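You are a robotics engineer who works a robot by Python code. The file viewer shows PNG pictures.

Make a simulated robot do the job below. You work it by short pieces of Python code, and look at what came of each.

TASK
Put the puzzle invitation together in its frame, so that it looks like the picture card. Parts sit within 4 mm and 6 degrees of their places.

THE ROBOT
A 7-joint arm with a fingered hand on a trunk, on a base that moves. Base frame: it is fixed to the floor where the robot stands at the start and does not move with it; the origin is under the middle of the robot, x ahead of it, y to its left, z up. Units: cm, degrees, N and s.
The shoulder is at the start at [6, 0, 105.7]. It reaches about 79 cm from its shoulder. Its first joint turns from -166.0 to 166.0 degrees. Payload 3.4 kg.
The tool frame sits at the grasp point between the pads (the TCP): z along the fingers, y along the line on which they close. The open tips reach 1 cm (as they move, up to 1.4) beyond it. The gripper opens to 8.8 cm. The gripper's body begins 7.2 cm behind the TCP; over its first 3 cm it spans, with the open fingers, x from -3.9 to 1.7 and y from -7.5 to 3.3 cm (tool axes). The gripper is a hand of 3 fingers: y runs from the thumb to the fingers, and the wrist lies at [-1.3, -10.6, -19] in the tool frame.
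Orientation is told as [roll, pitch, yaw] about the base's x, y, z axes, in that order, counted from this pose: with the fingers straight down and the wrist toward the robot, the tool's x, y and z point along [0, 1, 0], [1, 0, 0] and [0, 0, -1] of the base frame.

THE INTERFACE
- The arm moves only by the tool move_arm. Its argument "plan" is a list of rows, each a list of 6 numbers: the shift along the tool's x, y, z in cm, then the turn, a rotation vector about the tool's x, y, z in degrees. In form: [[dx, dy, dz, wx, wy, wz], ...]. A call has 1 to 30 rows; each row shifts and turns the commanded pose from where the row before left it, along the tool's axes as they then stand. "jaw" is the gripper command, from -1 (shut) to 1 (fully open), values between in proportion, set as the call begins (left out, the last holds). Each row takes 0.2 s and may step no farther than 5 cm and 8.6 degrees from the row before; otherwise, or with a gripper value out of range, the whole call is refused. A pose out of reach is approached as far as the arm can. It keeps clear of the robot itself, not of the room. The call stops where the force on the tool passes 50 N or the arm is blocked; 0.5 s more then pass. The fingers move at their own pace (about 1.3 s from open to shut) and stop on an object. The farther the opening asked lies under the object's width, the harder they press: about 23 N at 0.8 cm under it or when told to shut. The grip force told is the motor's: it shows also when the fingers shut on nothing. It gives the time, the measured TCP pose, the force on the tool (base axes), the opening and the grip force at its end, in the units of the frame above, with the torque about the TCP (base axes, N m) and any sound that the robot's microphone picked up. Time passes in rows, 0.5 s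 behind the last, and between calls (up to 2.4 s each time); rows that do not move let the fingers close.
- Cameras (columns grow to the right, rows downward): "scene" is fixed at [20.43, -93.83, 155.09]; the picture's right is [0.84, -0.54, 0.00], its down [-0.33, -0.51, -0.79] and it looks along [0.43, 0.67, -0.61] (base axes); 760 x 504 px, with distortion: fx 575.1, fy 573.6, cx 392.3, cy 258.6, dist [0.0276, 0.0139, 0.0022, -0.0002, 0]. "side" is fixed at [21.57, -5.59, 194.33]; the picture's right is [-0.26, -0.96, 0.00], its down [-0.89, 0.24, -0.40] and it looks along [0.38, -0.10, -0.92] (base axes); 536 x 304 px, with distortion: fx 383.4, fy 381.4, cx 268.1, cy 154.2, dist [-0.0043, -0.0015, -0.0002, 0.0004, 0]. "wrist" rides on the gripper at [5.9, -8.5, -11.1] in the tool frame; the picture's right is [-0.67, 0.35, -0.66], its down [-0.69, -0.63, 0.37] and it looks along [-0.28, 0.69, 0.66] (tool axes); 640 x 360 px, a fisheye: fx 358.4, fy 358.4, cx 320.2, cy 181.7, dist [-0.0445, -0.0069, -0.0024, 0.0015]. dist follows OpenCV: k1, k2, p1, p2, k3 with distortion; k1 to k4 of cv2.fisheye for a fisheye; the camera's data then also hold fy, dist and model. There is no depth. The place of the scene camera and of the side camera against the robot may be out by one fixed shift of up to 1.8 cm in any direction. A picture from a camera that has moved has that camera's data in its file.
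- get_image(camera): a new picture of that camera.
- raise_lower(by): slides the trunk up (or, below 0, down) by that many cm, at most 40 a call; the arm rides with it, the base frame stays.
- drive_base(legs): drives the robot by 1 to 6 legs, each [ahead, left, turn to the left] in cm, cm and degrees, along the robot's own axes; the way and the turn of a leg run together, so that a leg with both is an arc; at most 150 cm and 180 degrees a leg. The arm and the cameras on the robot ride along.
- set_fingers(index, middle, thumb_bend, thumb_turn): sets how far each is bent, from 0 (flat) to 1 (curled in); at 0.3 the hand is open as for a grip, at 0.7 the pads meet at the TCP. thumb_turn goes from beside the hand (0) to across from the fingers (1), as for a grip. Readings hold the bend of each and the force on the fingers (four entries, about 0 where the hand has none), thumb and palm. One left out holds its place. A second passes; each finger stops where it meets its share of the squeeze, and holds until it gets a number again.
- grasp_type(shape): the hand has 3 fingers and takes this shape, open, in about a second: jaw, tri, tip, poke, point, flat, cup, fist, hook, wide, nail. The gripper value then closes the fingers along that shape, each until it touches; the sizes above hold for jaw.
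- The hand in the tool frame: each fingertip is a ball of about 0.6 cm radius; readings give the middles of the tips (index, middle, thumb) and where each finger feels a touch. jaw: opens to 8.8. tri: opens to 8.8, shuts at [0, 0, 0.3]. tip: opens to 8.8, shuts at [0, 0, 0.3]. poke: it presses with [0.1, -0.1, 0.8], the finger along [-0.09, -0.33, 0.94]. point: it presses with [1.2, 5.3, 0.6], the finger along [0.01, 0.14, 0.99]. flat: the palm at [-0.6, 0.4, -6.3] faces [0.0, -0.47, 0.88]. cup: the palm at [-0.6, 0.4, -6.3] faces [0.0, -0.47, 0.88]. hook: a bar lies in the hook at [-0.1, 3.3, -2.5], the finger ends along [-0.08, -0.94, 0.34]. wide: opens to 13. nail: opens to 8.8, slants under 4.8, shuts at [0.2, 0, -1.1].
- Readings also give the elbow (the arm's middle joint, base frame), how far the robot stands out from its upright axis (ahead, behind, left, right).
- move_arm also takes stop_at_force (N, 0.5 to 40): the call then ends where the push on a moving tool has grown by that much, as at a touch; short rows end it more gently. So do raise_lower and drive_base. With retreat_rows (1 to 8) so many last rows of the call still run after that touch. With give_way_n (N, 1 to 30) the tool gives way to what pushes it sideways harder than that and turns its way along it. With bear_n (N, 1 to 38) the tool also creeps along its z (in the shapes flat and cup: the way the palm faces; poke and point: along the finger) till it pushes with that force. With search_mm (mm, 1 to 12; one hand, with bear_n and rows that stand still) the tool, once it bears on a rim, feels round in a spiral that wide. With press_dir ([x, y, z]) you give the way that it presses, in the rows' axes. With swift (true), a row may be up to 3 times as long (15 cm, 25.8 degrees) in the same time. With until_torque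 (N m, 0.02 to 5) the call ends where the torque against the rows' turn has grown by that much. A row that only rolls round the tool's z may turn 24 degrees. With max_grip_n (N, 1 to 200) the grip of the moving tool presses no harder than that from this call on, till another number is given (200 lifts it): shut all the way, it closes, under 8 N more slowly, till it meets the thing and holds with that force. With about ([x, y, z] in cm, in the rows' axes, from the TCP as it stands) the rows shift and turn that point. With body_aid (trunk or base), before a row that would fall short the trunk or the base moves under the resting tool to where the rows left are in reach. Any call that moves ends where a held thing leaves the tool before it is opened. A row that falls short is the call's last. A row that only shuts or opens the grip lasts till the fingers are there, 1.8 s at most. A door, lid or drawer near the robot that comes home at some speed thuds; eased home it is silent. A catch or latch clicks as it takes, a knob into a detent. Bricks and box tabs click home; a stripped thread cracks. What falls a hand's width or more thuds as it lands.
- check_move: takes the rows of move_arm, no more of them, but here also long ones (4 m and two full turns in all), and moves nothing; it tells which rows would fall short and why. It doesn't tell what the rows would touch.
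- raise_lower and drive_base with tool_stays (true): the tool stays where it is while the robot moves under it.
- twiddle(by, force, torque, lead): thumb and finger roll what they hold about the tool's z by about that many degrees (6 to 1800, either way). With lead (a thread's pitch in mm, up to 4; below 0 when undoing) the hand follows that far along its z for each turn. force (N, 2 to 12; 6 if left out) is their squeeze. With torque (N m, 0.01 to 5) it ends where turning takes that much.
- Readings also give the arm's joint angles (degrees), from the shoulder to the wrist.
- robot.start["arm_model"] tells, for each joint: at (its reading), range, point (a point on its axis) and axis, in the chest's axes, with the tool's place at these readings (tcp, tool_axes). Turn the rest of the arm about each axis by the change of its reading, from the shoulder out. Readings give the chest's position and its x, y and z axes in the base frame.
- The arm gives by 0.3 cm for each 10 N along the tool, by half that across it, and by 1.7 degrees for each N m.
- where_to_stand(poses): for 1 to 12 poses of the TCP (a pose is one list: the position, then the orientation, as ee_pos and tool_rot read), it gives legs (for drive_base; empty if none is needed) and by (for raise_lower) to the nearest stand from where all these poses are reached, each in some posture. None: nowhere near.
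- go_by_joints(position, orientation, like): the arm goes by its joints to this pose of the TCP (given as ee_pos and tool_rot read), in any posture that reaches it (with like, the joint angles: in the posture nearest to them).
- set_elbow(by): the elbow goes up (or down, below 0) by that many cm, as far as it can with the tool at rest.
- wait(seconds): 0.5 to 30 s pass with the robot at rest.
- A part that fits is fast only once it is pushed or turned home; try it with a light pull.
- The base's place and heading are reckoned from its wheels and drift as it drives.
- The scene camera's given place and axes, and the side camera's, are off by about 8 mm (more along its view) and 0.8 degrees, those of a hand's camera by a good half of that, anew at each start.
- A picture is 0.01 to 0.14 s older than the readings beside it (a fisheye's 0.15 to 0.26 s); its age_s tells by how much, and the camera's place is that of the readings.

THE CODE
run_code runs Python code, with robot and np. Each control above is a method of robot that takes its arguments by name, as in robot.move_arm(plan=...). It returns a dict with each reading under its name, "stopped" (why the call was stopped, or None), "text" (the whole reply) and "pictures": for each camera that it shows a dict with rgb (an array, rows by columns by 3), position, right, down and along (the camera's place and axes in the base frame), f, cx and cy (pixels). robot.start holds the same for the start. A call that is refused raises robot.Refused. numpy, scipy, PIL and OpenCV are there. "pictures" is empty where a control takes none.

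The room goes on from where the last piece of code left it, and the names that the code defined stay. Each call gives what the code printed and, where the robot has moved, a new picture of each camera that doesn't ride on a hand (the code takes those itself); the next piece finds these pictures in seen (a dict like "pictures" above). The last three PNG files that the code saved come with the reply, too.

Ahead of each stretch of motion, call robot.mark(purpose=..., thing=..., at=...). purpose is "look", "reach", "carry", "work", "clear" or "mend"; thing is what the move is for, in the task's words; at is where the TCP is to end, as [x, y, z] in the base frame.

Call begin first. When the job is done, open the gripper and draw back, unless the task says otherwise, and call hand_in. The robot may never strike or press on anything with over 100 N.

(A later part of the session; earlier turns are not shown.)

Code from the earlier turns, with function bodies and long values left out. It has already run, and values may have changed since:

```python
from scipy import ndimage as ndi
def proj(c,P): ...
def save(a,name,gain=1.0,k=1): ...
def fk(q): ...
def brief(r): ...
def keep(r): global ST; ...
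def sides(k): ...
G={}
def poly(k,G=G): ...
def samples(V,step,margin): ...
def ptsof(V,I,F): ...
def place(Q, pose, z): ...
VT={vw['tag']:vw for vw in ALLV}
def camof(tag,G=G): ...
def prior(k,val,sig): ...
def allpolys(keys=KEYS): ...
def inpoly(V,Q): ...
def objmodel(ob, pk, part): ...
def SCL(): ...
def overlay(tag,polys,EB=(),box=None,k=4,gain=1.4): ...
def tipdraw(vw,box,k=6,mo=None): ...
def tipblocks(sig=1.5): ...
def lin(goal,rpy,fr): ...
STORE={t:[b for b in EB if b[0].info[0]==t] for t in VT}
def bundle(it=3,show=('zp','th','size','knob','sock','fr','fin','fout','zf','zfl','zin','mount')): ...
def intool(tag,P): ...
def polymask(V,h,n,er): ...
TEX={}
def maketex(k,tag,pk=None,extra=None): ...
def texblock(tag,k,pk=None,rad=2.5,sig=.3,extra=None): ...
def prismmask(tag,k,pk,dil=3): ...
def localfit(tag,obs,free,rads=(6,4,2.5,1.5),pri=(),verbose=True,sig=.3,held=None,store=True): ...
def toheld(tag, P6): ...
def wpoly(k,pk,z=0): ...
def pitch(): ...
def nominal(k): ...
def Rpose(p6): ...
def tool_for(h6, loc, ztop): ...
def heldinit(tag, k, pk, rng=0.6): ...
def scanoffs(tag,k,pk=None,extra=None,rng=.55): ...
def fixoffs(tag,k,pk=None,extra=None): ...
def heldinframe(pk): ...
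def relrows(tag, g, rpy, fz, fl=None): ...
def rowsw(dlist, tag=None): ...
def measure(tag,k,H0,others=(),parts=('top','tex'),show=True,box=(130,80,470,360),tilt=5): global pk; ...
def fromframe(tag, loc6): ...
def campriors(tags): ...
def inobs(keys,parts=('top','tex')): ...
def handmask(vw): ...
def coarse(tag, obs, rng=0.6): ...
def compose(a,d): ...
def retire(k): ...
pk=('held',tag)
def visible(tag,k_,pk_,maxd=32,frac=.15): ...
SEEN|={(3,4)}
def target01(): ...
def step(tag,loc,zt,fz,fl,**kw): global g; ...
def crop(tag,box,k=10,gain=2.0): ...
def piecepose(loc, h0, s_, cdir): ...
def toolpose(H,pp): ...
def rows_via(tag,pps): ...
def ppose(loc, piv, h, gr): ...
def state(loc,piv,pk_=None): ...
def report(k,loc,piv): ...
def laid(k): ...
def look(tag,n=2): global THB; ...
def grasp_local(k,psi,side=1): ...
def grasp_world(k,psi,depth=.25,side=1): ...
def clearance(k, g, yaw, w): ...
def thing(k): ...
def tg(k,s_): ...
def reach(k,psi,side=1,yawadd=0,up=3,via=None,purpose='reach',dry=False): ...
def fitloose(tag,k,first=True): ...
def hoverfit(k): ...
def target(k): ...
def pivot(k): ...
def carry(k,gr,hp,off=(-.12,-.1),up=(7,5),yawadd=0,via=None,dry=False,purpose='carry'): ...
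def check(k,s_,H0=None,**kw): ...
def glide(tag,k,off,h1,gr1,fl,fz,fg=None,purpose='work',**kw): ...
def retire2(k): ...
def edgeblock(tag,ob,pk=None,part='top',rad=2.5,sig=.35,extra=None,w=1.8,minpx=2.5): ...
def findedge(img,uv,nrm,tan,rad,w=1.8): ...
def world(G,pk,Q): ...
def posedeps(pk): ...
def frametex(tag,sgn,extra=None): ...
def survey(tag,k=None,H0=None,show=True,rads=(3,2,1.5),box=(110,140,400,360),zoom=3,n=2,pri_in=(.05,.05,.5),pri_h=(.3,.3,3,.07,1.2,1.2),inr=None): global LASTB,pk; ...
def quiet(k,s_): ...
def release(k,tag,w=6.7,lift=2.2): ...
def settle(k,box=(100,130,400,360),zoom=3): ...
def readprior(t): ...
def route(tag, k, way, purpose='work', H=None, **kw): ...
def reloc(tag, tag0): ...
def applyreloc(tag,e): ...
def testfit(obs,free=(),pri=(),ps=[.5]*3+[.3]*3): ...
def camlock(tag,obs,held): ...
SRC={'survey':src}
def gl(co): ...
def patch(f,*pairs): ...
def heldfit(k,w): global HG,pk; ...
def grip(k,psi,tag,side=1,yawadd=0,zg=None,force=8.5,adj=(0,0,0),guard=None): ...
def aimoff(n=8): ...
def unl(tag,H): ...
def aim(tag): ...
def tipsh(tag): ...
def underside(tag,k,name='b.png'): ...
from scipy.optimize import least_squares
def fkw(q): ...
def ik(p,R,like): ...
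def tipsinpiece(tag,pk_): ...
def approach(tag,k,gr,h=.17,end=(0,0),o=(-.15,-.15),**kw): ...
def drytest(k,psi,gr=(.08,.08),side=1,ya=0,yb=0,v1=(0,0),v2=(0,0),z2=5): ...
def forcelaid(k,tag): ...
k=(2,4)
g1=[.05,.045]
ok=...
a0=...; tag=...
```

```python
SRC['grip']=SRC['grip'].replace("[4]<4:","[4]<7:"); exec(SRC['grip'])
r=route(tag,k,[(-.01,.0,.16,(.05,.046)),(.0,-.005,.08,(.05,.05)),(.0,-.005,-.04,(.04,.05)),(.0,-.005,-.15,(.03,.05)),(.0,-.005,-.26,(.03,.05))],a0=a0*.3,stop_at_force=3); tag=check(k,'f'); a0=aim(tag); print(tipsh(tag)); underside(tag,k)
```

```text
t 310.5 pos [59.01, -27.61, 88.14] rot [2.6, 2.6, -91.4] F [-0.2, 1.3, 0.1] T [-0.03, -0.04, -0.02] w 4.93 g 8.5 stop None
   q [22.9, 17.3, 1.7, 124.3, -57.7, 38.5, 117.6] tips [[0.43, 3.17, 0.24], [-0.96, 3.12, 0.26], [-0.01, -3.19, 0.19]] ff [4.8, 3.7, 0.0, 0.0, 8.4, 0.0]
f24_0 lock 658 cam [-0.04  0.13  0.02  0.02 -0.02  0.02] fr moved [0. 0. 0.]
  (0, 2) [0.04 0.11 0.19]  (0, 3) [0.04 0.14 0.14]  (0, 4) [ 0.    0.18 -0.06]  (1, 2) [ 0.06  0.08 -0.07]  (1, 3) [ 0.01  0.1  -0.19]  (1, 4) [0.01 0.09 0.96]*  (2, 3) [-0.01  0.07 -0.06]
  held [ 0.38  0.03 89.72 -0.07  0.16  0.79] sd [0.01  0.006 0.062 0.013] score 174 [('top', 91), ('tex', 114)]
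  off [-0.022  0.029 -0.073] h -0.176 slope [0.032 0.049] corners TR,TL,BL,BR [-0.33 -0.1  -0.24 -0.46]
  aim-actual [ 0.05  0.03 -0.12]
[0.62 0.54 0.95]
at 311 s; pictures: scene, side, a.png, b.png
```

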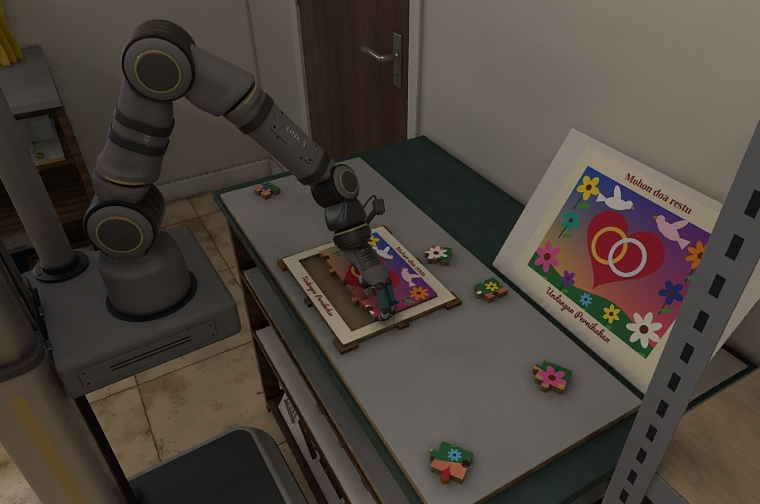

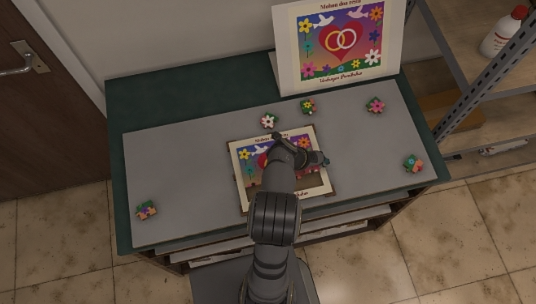

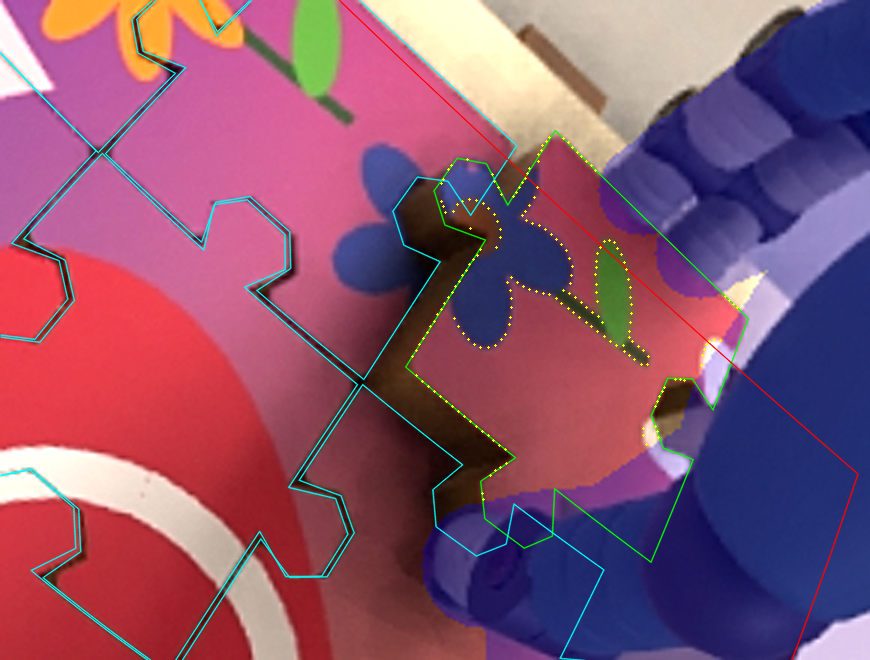

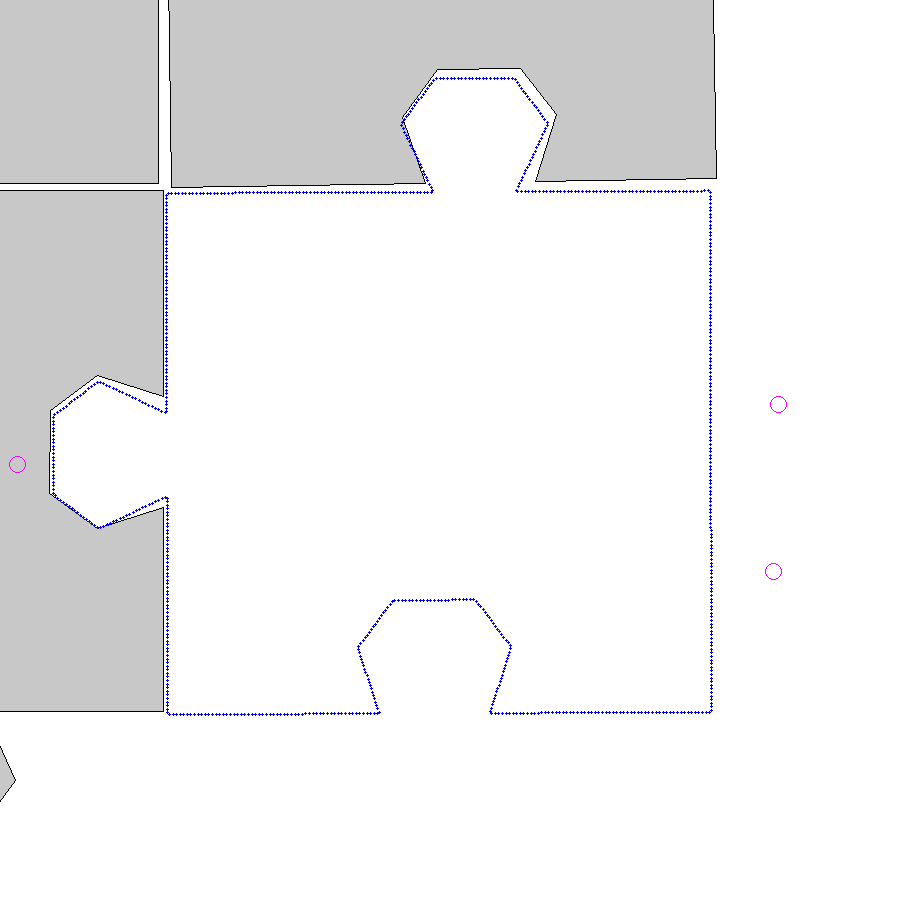

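```python
r=route(tag,k,[(.04,.04,-.24,(.025,.048)),(.09,.06,-.3,(.02,.045))],stop_at_force=3); tag=check(k,'f',show=False)
tag=release(k,tag,w=6.6)
print(sides((3,0)))
drytest((3,0),90); drytest((3,0),180,yb=-360); print(G[3,0],grasp_world((3,0),90),grasp_world((3,0),180))
```

```text
t 311.7 pos [59.01, -27.41, 88.02] rot [2.0, 2.4, -91.5] F [0.6, -0.1, 0.2] T [-0.02, 0.03, 0.02] w 4.93 g 8.9 stop None
   q [22.6, 17.9, 1.8, 123.7, -57.5, 39.3, 117.3] tips [[0.43, 3.17, 0.24], [-0.96, 3.12, 0.26], [-0.01, -3.19, 0.19]] ff [4.6, 3.7, 0.0, 0.0, 8.4, 0.0]
f24_1 lock 768 cam [ 0.05  0.07 -0.    0.03  0.04  0.07] fr moved [0. 0. 0.]
  (0, 2) [0.03 0.12 0.18]  (0, 3) [0.03 0.14 0.14]  (0, 4) [ 0.    0.18 -0.04]  (1, 2) [ 0.06  0.08 -0.08]  (1, 3) [ 0.01  0.11 -0.13]  (1, 4) [0.01 0.1  0.75]  (2, 3) [-0.01  0.09  0.05]
  held [ 0.39  0.02 89.7  -0.08  0.16  1.03] sd [0.01  0.006 0.062 0.013] score 173 [('top', 91), ('tex', 114)]
  off [ 0.05   0.062 -0.041] h -0.313 slope [0.016 0.046] corners TR,TL,BL,BR [-0.49 -0.28 -0.35 -0.56]
t 314.5 pos [59.12, -27.34, 90.27] rot [-0.2, -0.1, -91.6] F [1.1, 0.1, -0.3] T [0.01, 0.0, 0.03] w 6.65 g 0.0 stop None
   q [21.5, 15.6, 2.5, 122.3, -55.9, 44.8, 114.4] tips [[0.51, 3.97, 0.38], [-0.89, 3.85, 0.44], [-0.03, -3.97, 0.24]] ff [0.1, 0.0, 0.0, 0.0, 0.0, 0.0]
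r24_0 lock 806 cam [ 0.03 -0.06 -0.04 -0.01 -0.02  0.02] fr moved [0. 0. 0.]
  (0, 2) [0.05 0.11 0.28]  (0, 3) [0.04 0.14 0.15]  (0, 4) [0.02 0.17 0.17]  (1, 2) [ 0.07  0.08 -0.09]  (1, 3) [ 0.01  0.11 -0.14]  (1, 4) [0.04 0.1  0.41]  (2, 3) [-0.01  0.13  0.13]
  held [ 0.3  -0.06 89.45 -3.05  0.15  0.  ] sd [0.015 0.009 0.087 0.024] score 172 [('top', 85), ('tex', 118)]
  top corners over laid level [0.03 0.04 0.05 0.04] off nominal [ 0.01  0.15 -0.16]
  LAID
r24_0 lock 980 cam [ 0.03 -0.08 -0.06 -0.   -0.09  0.06] fr moved [0. 0. 0.]
  (0, 2) [0.04 0.1  0.34]  (0, 3) [0.04 0.14 0.19]  (0, 4) [0.02 0.17 0.2 ]  (1, 2) [ 0.06  0.07 -0.06]  (1, 3) [ 0.02  0.1  -0.04]  (1, 4) [0.04 0.1  0.39]  (2, 3) [-0.01  0.13  0.08]  (2, 4) [ 0.01  0.13 -0.1 ]
[('T', (1, 0), (0, 1), 1, ('h', 2, 0)), ('L', (0, 1), (-1, 0), 0, ('v', 3, -1)), ('B', (-1, 0), (0, -1), 0, ('h', 3, 0)), ('R', (0, -1), (1, 0), 1, ('v', 3, 0))]
(3, 0) 90 (0, 0) (0, 0) yaws -92 -65 88 room [20.8  19.46 15.29] would fall short: row 12, 13, 14 (row 12: the arm is stretched; short by 1.0 cm and 1.0 degrees; another posture of the arm reaches the last pose; with body_aid the robot looks for a place from which 
(3, 0) 180 (0, 0) (0, 0) yaws -92 25 -182 room [16.12 17.43 14.95] would fall short: row 10, 11, 12, 13, 14, 15, 16 (row 10: the arm is stretched; short by 0.7 cm and 2.0 degrees; another posture of the arm reaches the last pose; with body_aid the robot looks for a p
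[  74.43389086  -54.99685359 -155.12234287] (array([ 74.27066608, -54.76941486,  86.62210106]), np.float64(-65.12234287046016), np.float64(5.487631115513343)) (array([ 74.01847679, -54.75470631,  86.62210106]), np.float64(24.87765712953984), np.float64(5.296268704380584))
at 315 s; pictures: scene, side, a.png
```

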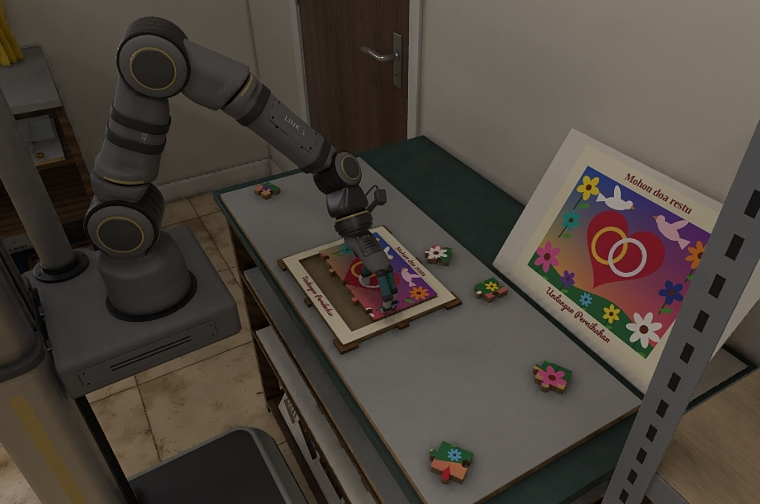

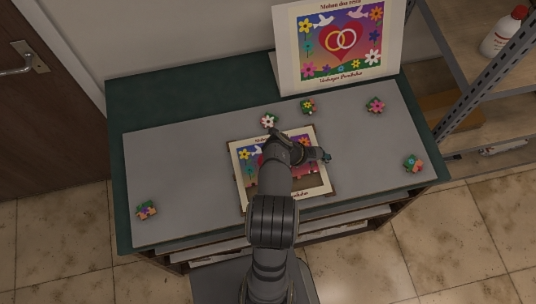

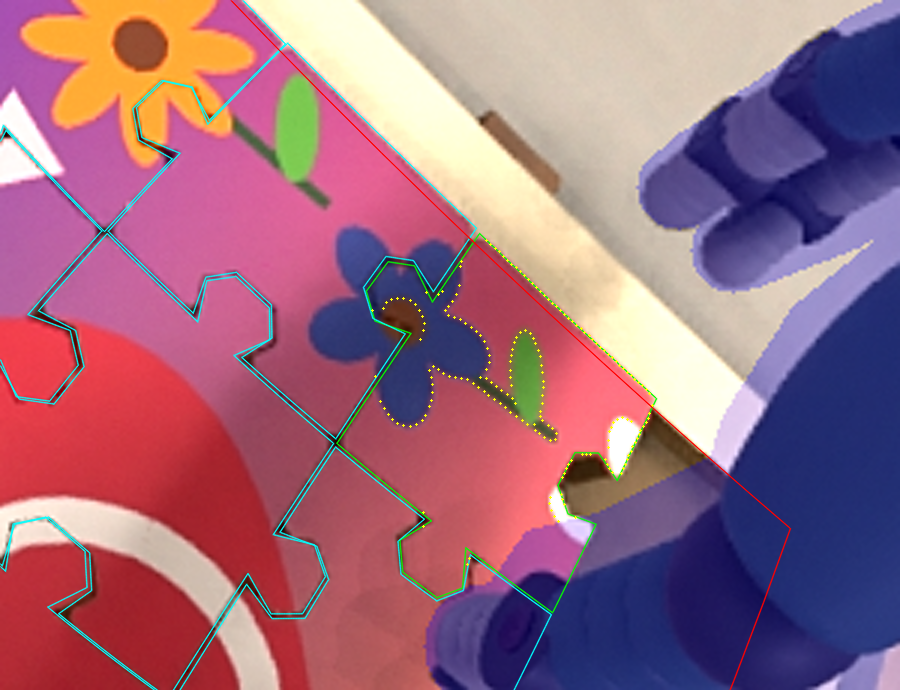

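```python
k=(3,0); t0=tag
robot.mark(purpose='reach',thing=thing(k),at=(np.array(ST['ee_pos'])+[0,-5,0]).tolist())
r=keep(robot.drive_base(legs=[[0,-5,0]])); brief(r); print(r['robot x, y, heading'],r['chest position'])
t2=tg(k,'b'); e=reloc(t2,t0); print(np.round(G['cam',t2]-readprior(t2),2))
drytest((3,0),90); drytest((3,0),90,v2=(5,0))
```

```text
t 315.7 pos [59.04, -32.39, 90.16] rot [-0.2, -0.1, -91.6] F [0.0, -0.1, -0.1] T [0.0, 0.02, -0.03] w 6.65 g 0.0 stop None
   q [21.5, 15.6, 2.5, 122.3, -55.9, 44.8, 114.4] tips [[0.51, 3.97, 0.38], [-0.89, 3.85, 0.44], [-0.03, -3.97, 0.24]] ff [0.0, 0.0, 0.0, 0.0, 0.0, 0.0]
[20.8, -10.71, -0.2] [20.34, -10.61, 105.84]
coarse [3.74 0.   0.25]
odometry error [ 0.007  0.28   0.103 -0.238  0.036  0.032] [(0, 3), (0, 4), (1, 3), (1, 4), (2, 4)] []
[ 0.04  0.2   0.05 -0.24 -0.05  0.1 ]
(3, 0) 90 (0, 0) (0, 0) yaws -92 -65 88 room [20.8  19.46 15.29] every row is in reach
(3, 0) 90 (0, 0) (5, 0) yaws -92 -65 88 room [20.8  19.46 15.29] every row is in reach
at 316 s; pictures: scene, side, a.png
```

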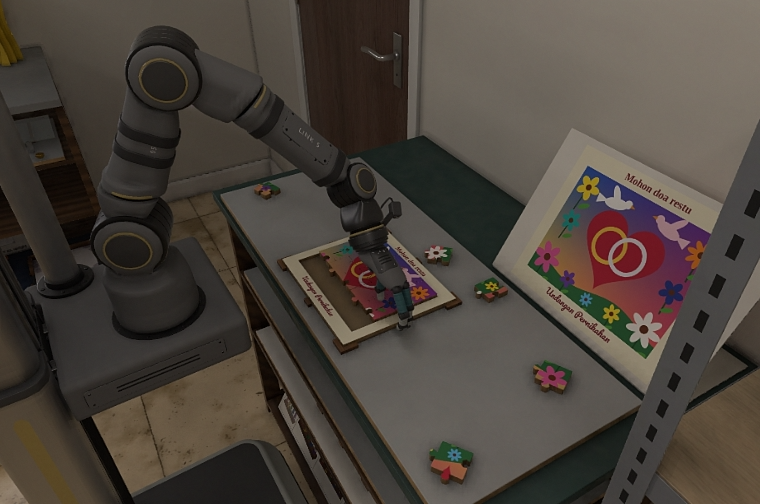

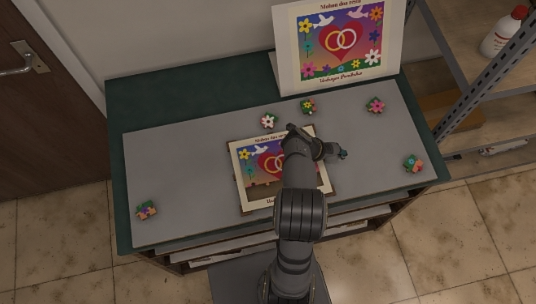

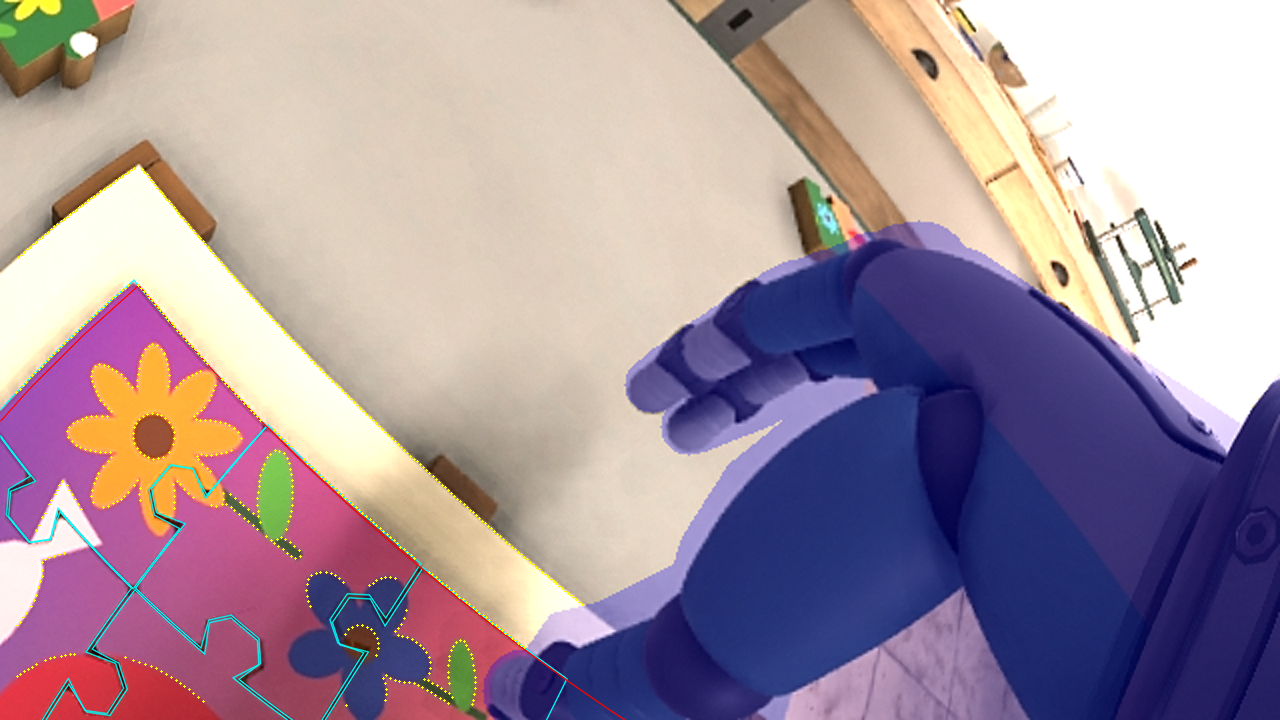

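```python
ok=reach(k,90,up=2); print(ST['elbow'])
if ok: tag=hoverfit(k)
```

```text
to [ 74.27 -54.77  89.22] -65.1 rows 11 room [20.8  19.46 15.29]
t 318.5 pos [74.26, -54.86, 89.04] rot [-0.2, 0.0, -65.0] F [0.7, 0.6, -0.9] T [0.02, -0.01, 0.02] w 6.83 g 0.1 stop None
   q [45.2, 62.4, 13.2, 47.4, -39.5, 41.5, 45.6] tips [[0.48, 4.0, 0.4], [-0.94, 4.0, 0.37], [0.03, -4.09, 0.2]] ff [0.1, 0.0, 0.0, 0.0, 0.0, 0.1]
[44.19, -27.79, 115.1]
coarse [3.17 0.05 0.1 ]
offsets {}
rms 0.5385628277113723 n 166 it 2
cam [ 0.07  0.11  0.05 -0.15  0.32  0.  ] piece [  74.42  -55.01 -155.12] with [(3, 0)]
tex 149
at 319 s; pictures: scene, side, a.png
```

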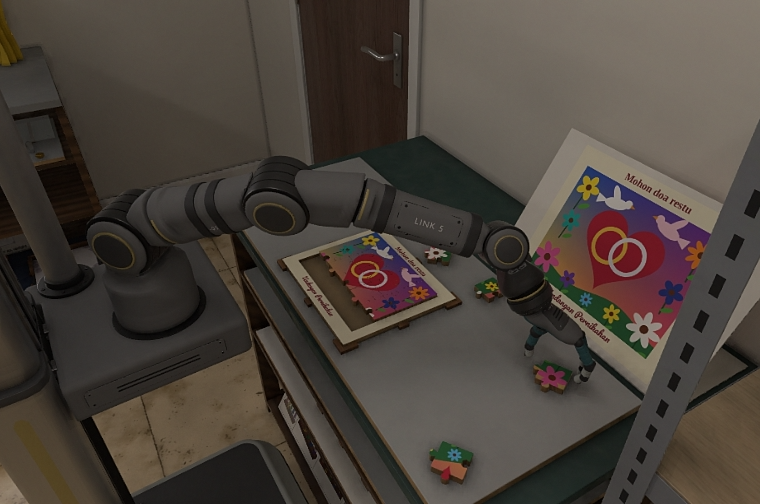

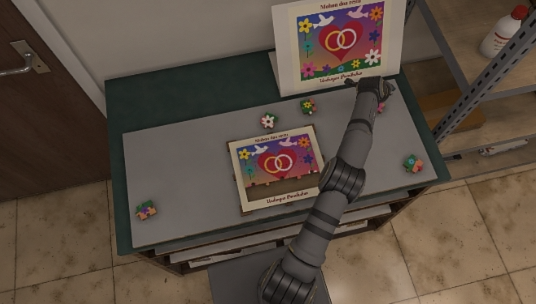

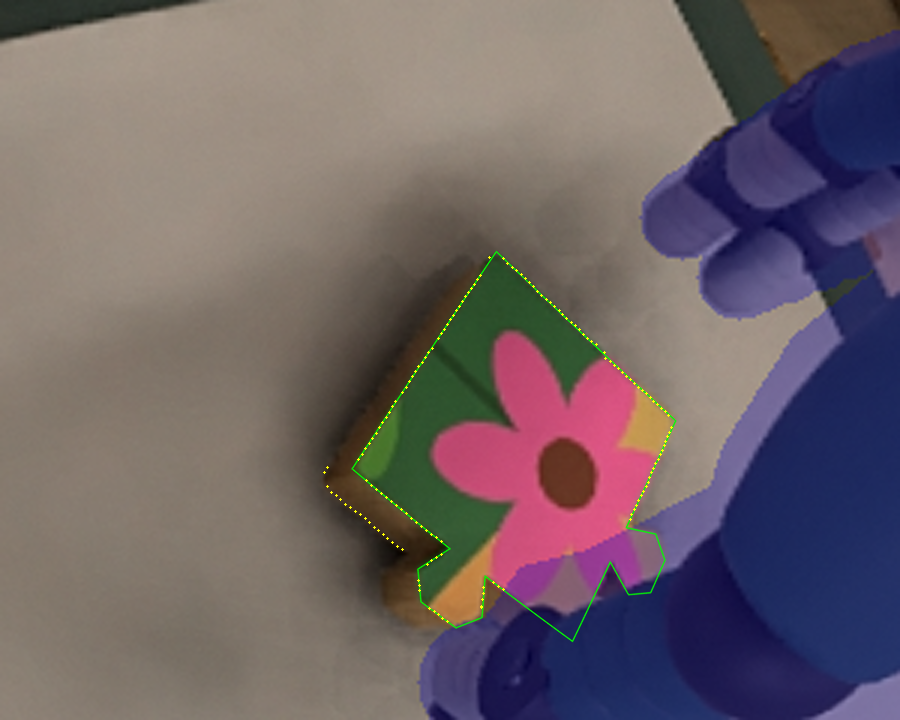

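```python
ok=grip(k,90,tag,zg=86.68); print(ok,tipsinpiece(pk[1],pk))
g1=[.06,.09]
if ok: ok=carry(k,g1,.9,off=(-.2,-.2),up=(7,5),via=(4,0))
if ok: 
    tag=check(k,'c',H0=HG,box=(0,0,640,360),zoom=2); HU=G[pk].copy(); a0=aim(tag); print(target(k)-nominal(k),tipsh(tag))
```

```text
t 320.0 pos [74.21, -54.83, 86.98] rot [0.5, -0.1, -65.0] F [-0.1, 0.2, 0.1] T [0.01, -0.04, 0.01] w 6.83 g 0.1 stop None
   q [45.0, 63.6, 12.0, 49.2, -39.9, 38.1, 47.6] tips [[0.48, 4.0, 0.4], [-0.94, 4.0, 0.37], [0.03, -4.09, 0.2]] ff [0.0, 0.1, 0.0, 0.0, 0.0, 0.0]
to go [-0.097  0.111  0.3  ]
t 321.7 pos [74.38, -54.8, 86.71] rot [0.5, -0.1, -65.0] F [-0.8, -0.9, -0.6] T [0.04, 0.01, -0.03] w 5.01 g 8.7 stop None
   q [45.0, 63.9, 11.9, 49.1, -39.9, 37.9, 47.7] tips [[0.52, 3.17, 0.27], [-0.95, 3.26, 0.32], [0.04, -3.2, 0.31]] ff [4.4, 3.4, 0.0, 0.0, 7.8, 0.0]
held [  0.49  -0.03 -90.68  -0.08   0.03  -0.03] depth [0.19 0.24 0.23] score 231
True [[-0.59  2.67 -0.19]
 [ 0.88  2.78 -0.24]
 [-0.03 -3.69 -0.22]]
to [ 54.99 -10.19  89.19] [-3.5 -5.1 89.1] rows 25 8.02
t 323.0 pos [73.77, -50.61, 90.05] rot [0.1, -0.9, -50.5] F [0.1, -0.3, -0.7] T [0.03, -0.02, -0.04] w 2.51 g 0.1 stop stopped in row 5: the held thing left the tool; the commanded pose is now the measured one
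   q [50.6, 50.5, 18.8, 68.9, -41.0, 29.0, 37.7] tips [[0.42, 1.92, 0.23], [-0.93, 1.91, 0.33], [0.0, -1.66, 0.2]] ff [0.0, 0.1, 0.0, 0.0, 0.1, 0.0]
at 323 s; pictures: scene, side, a.png
```

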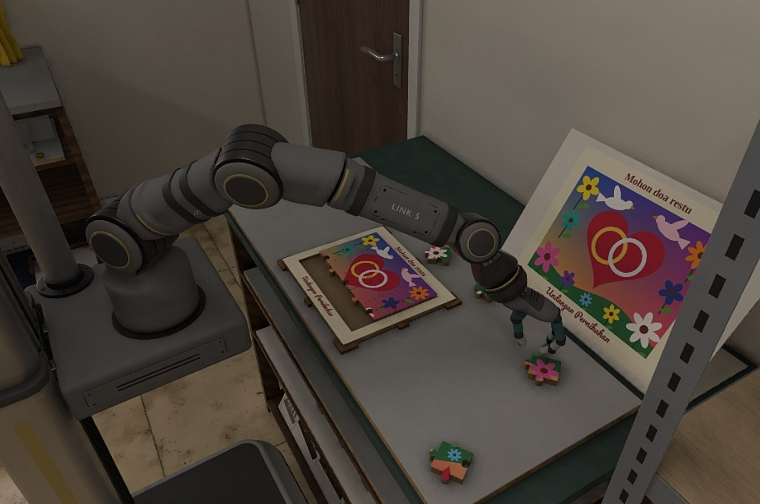

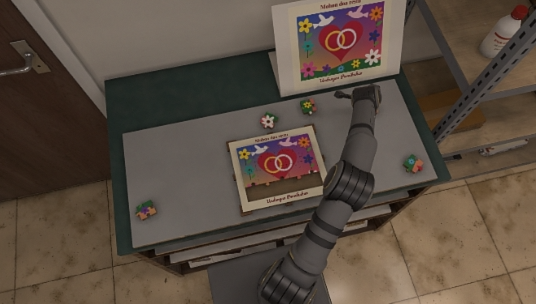

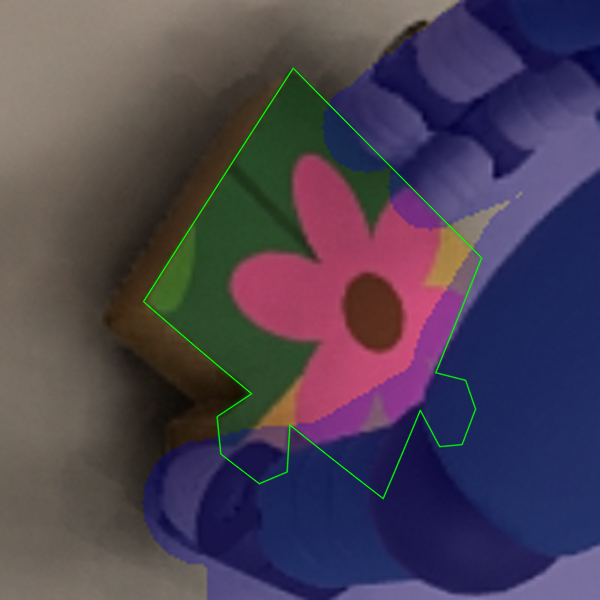

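```python
print(r['text'][-600:] if 'text' in r else '', ST['text'][-400:])
tag=tg(k,'m'); look(tag); g0_=G[k].copy()
vw=VT[tag]; gm=np.sqrt(np.linalg.norm(np.stack([ndi.gaussian_filter(vw['img'],(1.2,1.2,0),order=o) for o in((1,0,0),(0,1,0))],-1).reshape(360,640,6),axis=2)); cc_=camof(tag)
V_=poly(k); Q_=np.r_[ptsof(V_,*samples(V_,.15,.05))[0],TEX[k][0]]; best=[]
for th_ in np.arange(-25,25.1,2):
    for dx in np.arange(-3,3,.15):
        for dy in np.arange(-1,5,.15):
            uv=proj(cc_,place(Q_,g0_+[dx,dy,th_],G['zp'][0])); iu=np.clip(uv.round().astype(int),0,[639,359]); best.append(((gm[iu[:,1],iu[:,0]]*(vw['hm'][iu[:,1],iu[:,0]]==0)).mean(),dx,dy,th_))
best.sort(reverse=True); print(np.round(best[:4],2)); G[k]=g0_+best[0][1:]
localfit(tag,[(k,k,'top'),(k,k,'tex')],[k],rads=(5,3,2,1.5),pri=[prior(k,G[k],[.5,.5,5])]); print(G[k])
save(overlay(tag,allpolys([k]),STORE[tag],(100,100,460,360),3),'a.png')
```

```text
[-0.2, -0.1, -91.6]
force: [0.0, -0.1, -0.1]
ft_torque: [0.0, 0.02, -0.03]
width: 6.65
grip_force: 0.0
shape: jaw
bend: [0.4, 0.4, 0.4, 0.99]
finger forces: [0.0, 0.0, 0.0, 0.0, 0.0, 0.0]
fingertips: [[0.51, 3.97, 0.38], [-0.89, 3.85, 0.44], [-0.03, -3.97, 0.24]]
joint angles: [21.5, 15.6, 2.5, 122.3, -55.9, 44.8, 114.4]
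elbow: [35.99, -14.4, 129.89]
trunk travel left (down, up): [-53.2, 5.8]
robot x, y, heading: [20.8, -10.71, -0.2]
stands out: [46.7, 26.8, 25.2, 27.8]
chest position: [20.34, -10.61, 105.84]
chest axes: [[1.0, -0.0028, 0.0003], [0.0028, 1.0, -0.0001], [-0.0003, 0.0001, 1.0]] 0.23]
joints allow a turn about the tool's z of: [50.0, -60.0]
trunk travel left (down, up): [-53.3, 5.7]
robot x, y, heading: [20.81, -10.71, -0.2]
stands out: [57.2, 26.8, 25.2, 44.7]
chest position: [20.62, -10.6, 105.92]
chest axes: [[1.0, -0.0029, -0.0006], [0.0029, 1.0, 0.0005], [0.0006, -0.0005, 1.0]]
stopped in row 5: the held thing left the tool; the commanded pose is now the measured one
[[ 1.81  0.6   3.35 11.  ]
 [ 1.79  0.6   3.35 13.  ]
 [ 1.78  0.45  3.35 15.  ]
 [ 1.77  0.45  3.35 17.  ]]
rms 0.8820502588975849 n 27 it 3
[  74.93655118  -51.85081132 -139.69200644]
at 324 s; pictures: a.png
```

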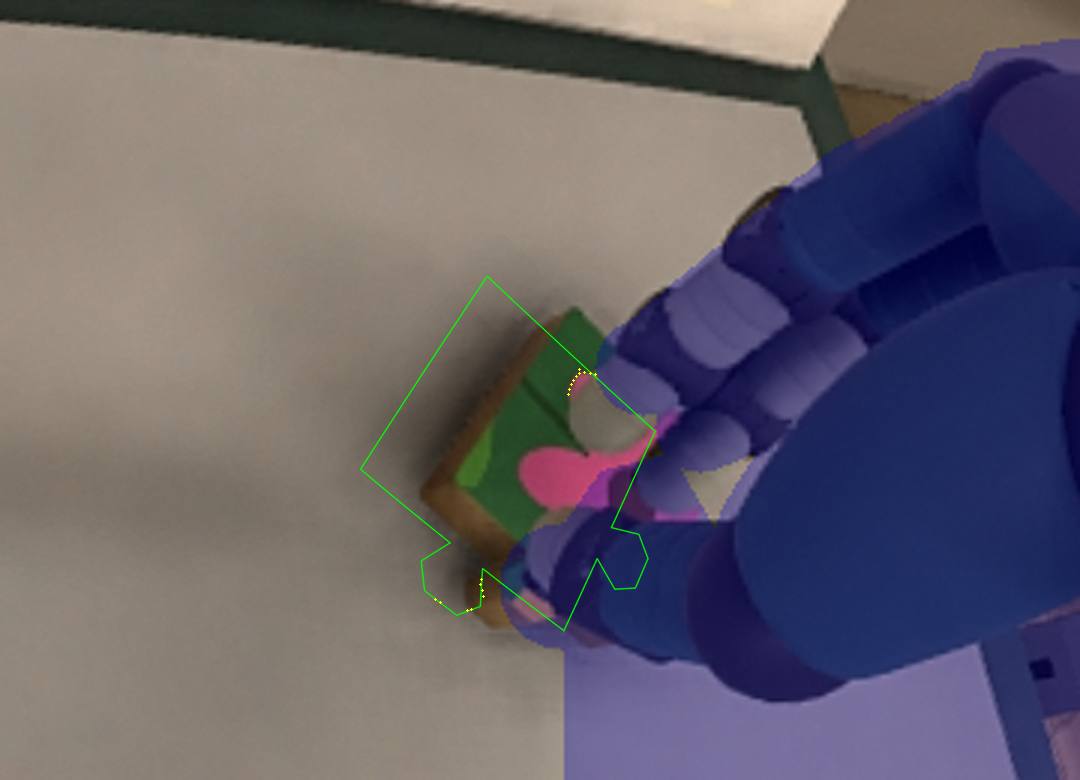

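```python
G['cam',tag]=readprior(tag); STORE.pop(tag,None); cc_=camof(tag); hs=G['size']/2
Lc=np.array([[-hs[0],hs[1]],[-hs[0],-hs[1]]]); obs_=np.array([[575,310],[455,482]])/3+100
G[k]=least_squares(lambda x:(proj(cc_,place(Lc,x,G['zp'][0]))-obs_).ravel(),g0_).x; print(G[k],G[k]-g0_)
SEEN.discard(k)
ok=reach(k,90,up=0,purpose='mend')
if ST['width']<6.4: r=keep(robot.wait(seconds=.5)); brief(r)
if ok: tag=hoverfit(k)
```

```text
[  74.15702211  -53.40363483 -144.16772508] [-0.26637145  1.60869789 10.95609569]
to [ 73.98 -53.19  89.22] -54.2 rows 5 room [19.67 20.04 14.54]
t 325.1 pos [73.93, -53.29, 89.23] rot [0.2, 0.2, -54.1] F [-0.2, 0.0, -0.1] T [0.01, 0.0, -0.01] w 6.91 g 0.0 stop None
   q [50.5, 57.2, 18.7, 58.2, -39.3, 33.9, 35.8] tips [[0.5, 4.03, 0.39], [-0.87, 4.02, 0.29], [-0.02, -4.14, 0.35]] ff [0.0, 0.1, 0.0, 0.1, 0.1, 0.1]
coarse [ 3.17 -0.15 -0.1 ]
offsets {('v', 3, 0): (0.02, 0.01, 2.09)}
rms 0.580778619714782 n 181 it 2
cam [-0.05 -0.03  0.03 -0.24  0.26 -0.  ] piece [  74.26  -53.34 -144.1 ] with [(3, 0)]
tex 157
at 325 s; pictures: scene, side, a.png
```

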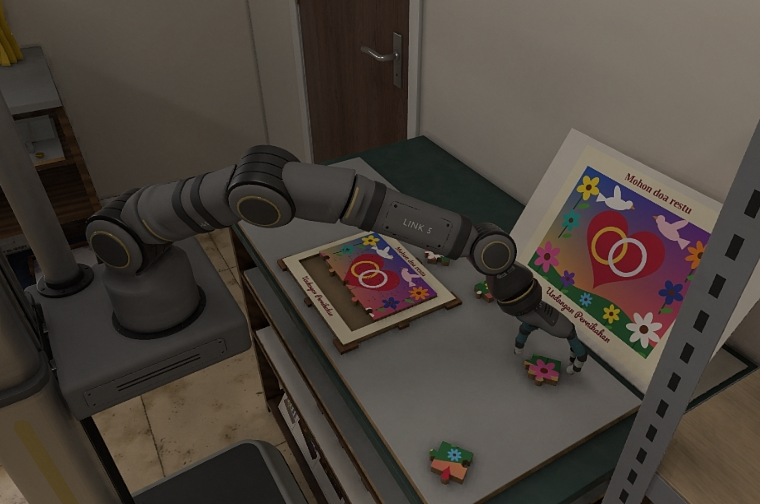

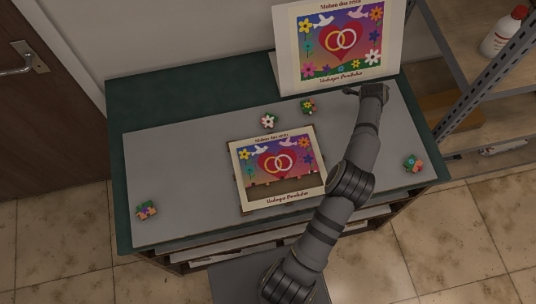

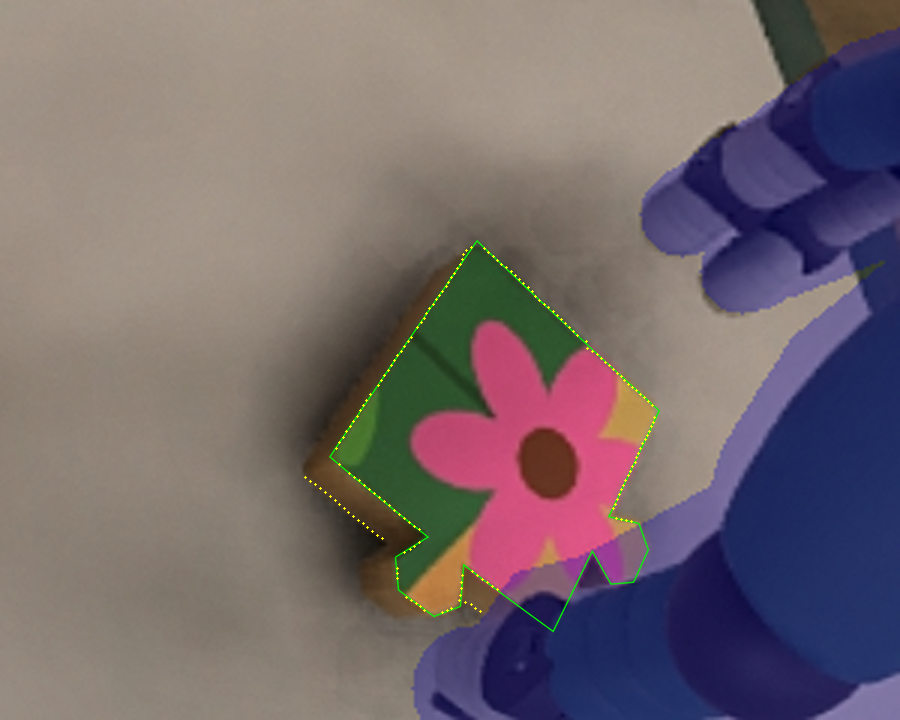

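```python
SRC['grip']=SRC['grip'].replace("guard=None):","guard=None,purpose='reach'):").replace("robot.mark(purpose='reach'","robot.mark(purpose=purpose"); exec(SRC['grip'])
ok=grip(k,90,tag,zg=86.54,purpose='mend'); print(ok,tipsinpiece(pk[1],pk))
```

```text
t 326.5 pos [74.26, -52.99, 86.73] rot [0.2, 0.1, -54.1] F [-0.2, 0.4, 0.4] T [0.0, -0.02, 0.01] w 6.93 g 0.1 stop None
   q [49.0, 59.8, 16.8, 58.0, -40.1, 31.4, 37.8] tips [[0.5, 4.03, 0.39], [-0.87, 4.02, 0.29], [0.04, -4.12, 0.2]] ff [0.0, 0.0, 0.0, 0.1, 0.1, 0.0]
to go [-0.104  0.002  0.19 ]
t 328.3 pos [74.06, -53.01, 86.51] rot [0.3, -0.1, -54.2] F [0.3, -0.5, 0.7] T [-0.07, -0.03, 0.04] w 5.08 g 8.9 stop None
   q [49.0, 59.9, 16.6, 58.1, -40.2, 30.9, 38.0] tips [[0.49, 3.27, 0.41], [-0.91, 3.18, 0.49], [0.03, -3.13, 0.43]] ff [4.6, 4.6, 0.0, 0.0, 7.7, 0.1]
held [  0.55  -0.08 -90.26   0.18   0.32   0.02] depth [0.59 0.67 0.61] score 197
True [[-0.58  2.71 -0.6 ]
 [ 0.82  2.63 -0.68]
 [-0.1  -3.69 -0.59]]
at 328 s; pictures: scene, side, a.png
```

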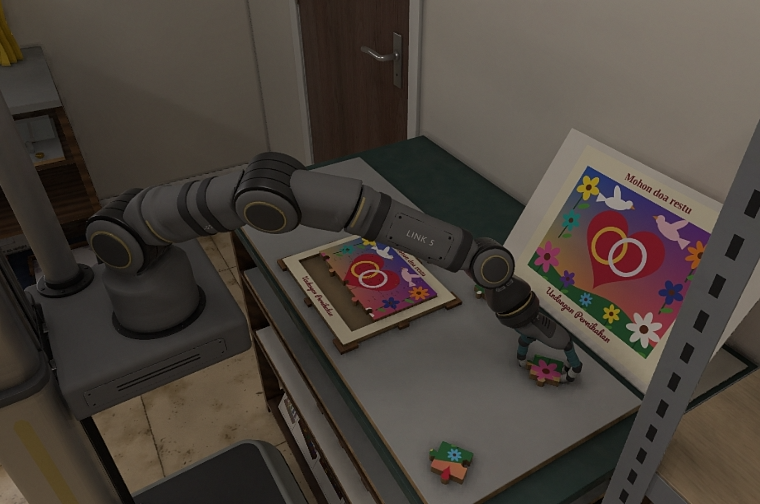

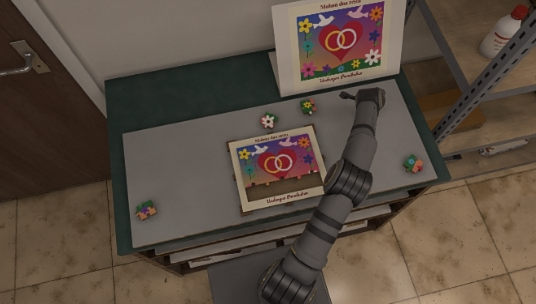

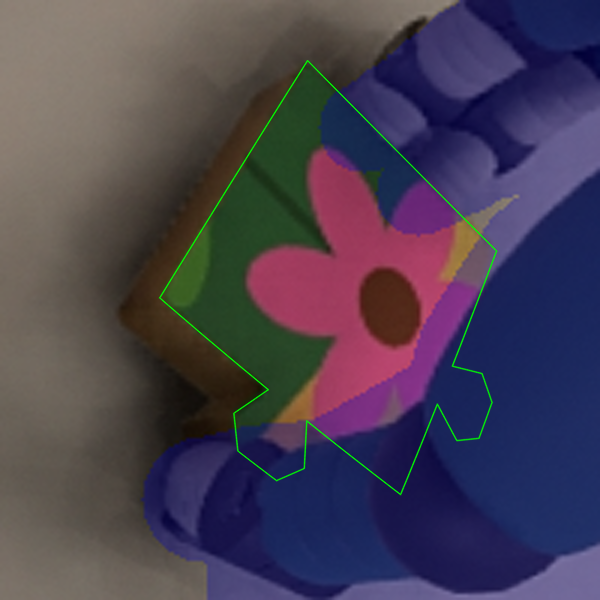

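```python
ok=carry(k,g1,1.0,off=(-.2,-.2),up=(7,5),via=(4,0))
if ok: 
    tag=check(k,'c',H0=HG,box=(0,0,640,360),zoom=2); HU=G[pk].copy(); a0=aim(tag); print(target(k)-nominal(k),tipsh(tag))
```

```text
to [ 54.95 -10.23  89.03] [-3.5 -4.8 88.7] rows 24 7.85
t 333.2 pos [54.87, -10.47, 89.05] rot [-3.6, -4.6, 88.7] F [0.5, 0.6, -0.3] T [-0.01, 0.0, 0.02] w 5.08 g 9.2 stop None
   q [96.0, 72.1, 87.0, 129.9, -37.9, 55.3, -75.1] tips [[0.49, 3.27, 0.41], [-0.86, 3.17, 0.34], [0.03, -3.13, 0.43]] ff [4.5, 3.5, 0.1, 0.1, 7.8, 0.1]
c30_0 lock 231 cam [-0.02  0.05 -0.04 -0.05  0.    0.04] fr moved [0. 0. 0.]
  
  held [  0.47  -0.06 -90.5    0.14  -0.48   0.72] sd [0.008 0.005 0.059 0.01 ] score 201 [('top', 72), ('tex', 125), ('bot', 59)]
  off [-0.34  -0.419 -0.274] h 0.954 slope [0.049 0.072] corners TR,TL,BL,BR [0.84 1.17 0.95 0.63]
  aim-actual [0.15 0.09 0.02]
[0.03918931 0.01523333 0.17457788] [1.72 1.87 1.22]
at 333 s; pictures: scene, side, a.png
```

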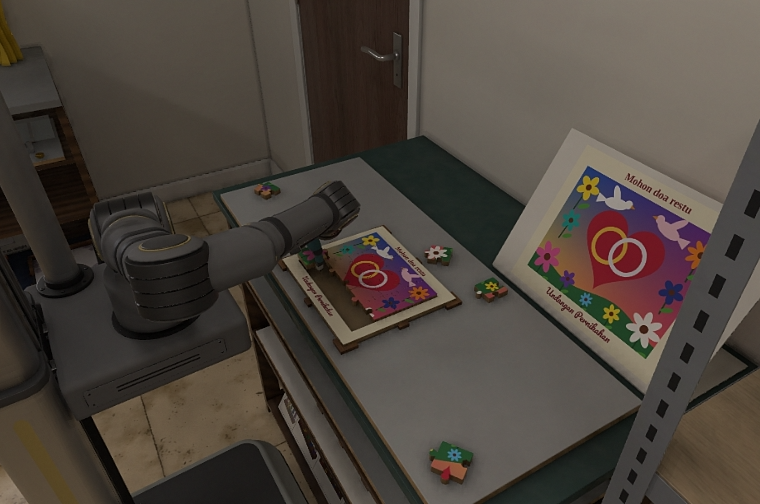

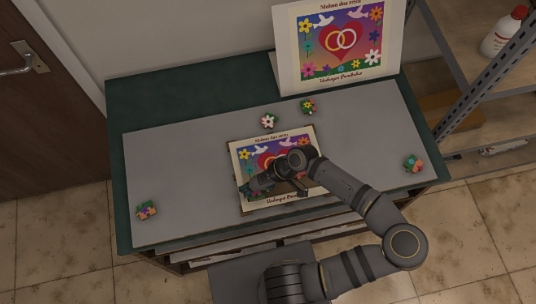

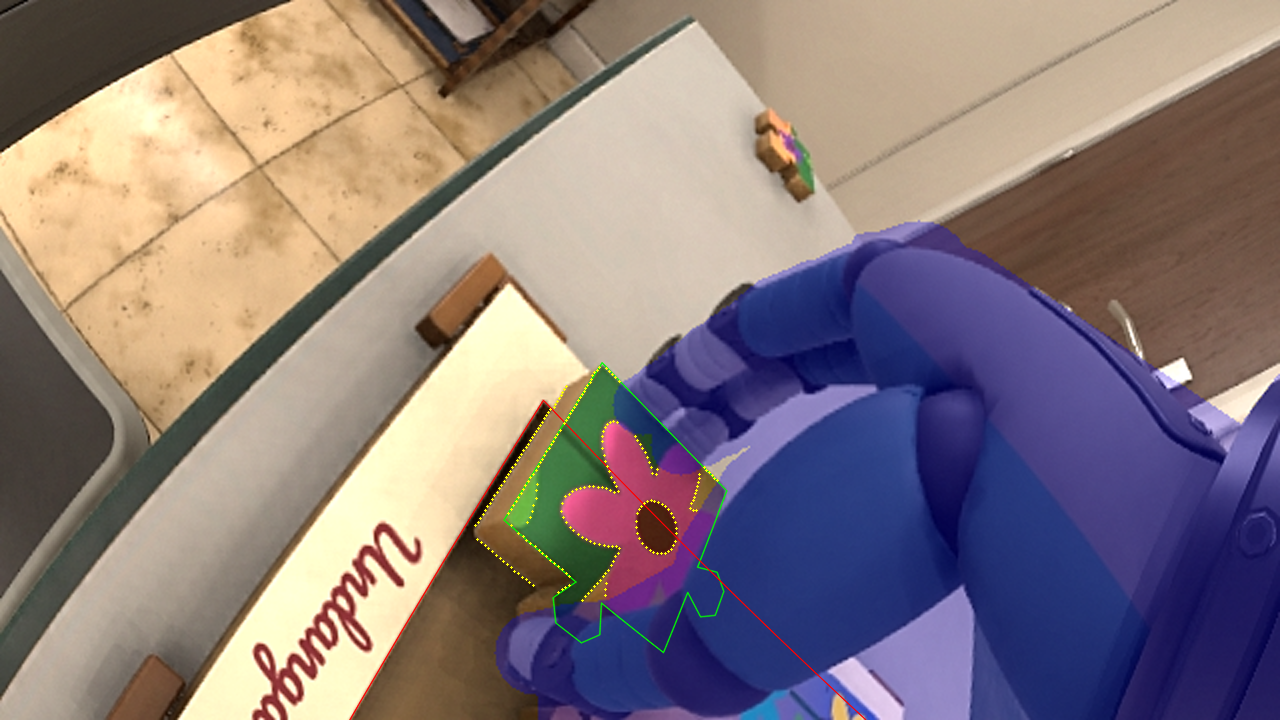

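```python
print(frametex(tag,-1,prismmask(tag,k,pk,5)))
r=approach(tag,k,g1,h=.19,end=(0,0.0),a0=a0*.5); tag=check(k,'d'); a0=aim(tag); print(tipsh(tag)); underside(tag,k)
```

```text
176
t 334.7 pos [55.22, -10.03, 88.33] rot [-4.3, -5.5, 88.8] F [-0.6, -0.8, -1.2] T [0.0, 0.0, 0.0] w 5.08 g 8.8 stop None
   q [95.1, 73.1, 85.4, 129.9, -38.6, 53.7, -75.8] tips [[0.49, 3.27, 0.41], [-0.86, 3.17, 0.34], [0.03, -3.13, 0.43]] ff [4.5, 3.3, 0.0, 0.1, 7.8, 0.0]
d30_0 lock 219 cam [-0.01  0.15 -0.05  0.02  0.03 -0.04] fr moved [0. 0. 0.]
  
  held [  0.51  -0.08 -90.53   0.1   -0.39   0.34] sd [0.01  0.006 0.061 0.013] score 163 [('top', 74), ('tex', 126)]
  off [-0.032  0.135 -0.415] h 0.171 slope [0.067 0.091] corners TR,TL,BL,BR [ 0.03  0.44  0.15 -0.26]
  aim-actual [ 0.13 -0.06  0.01]
[0.99 1.15 0.39]
at 335 s; pictures: scene, side, a.png, b.png
```

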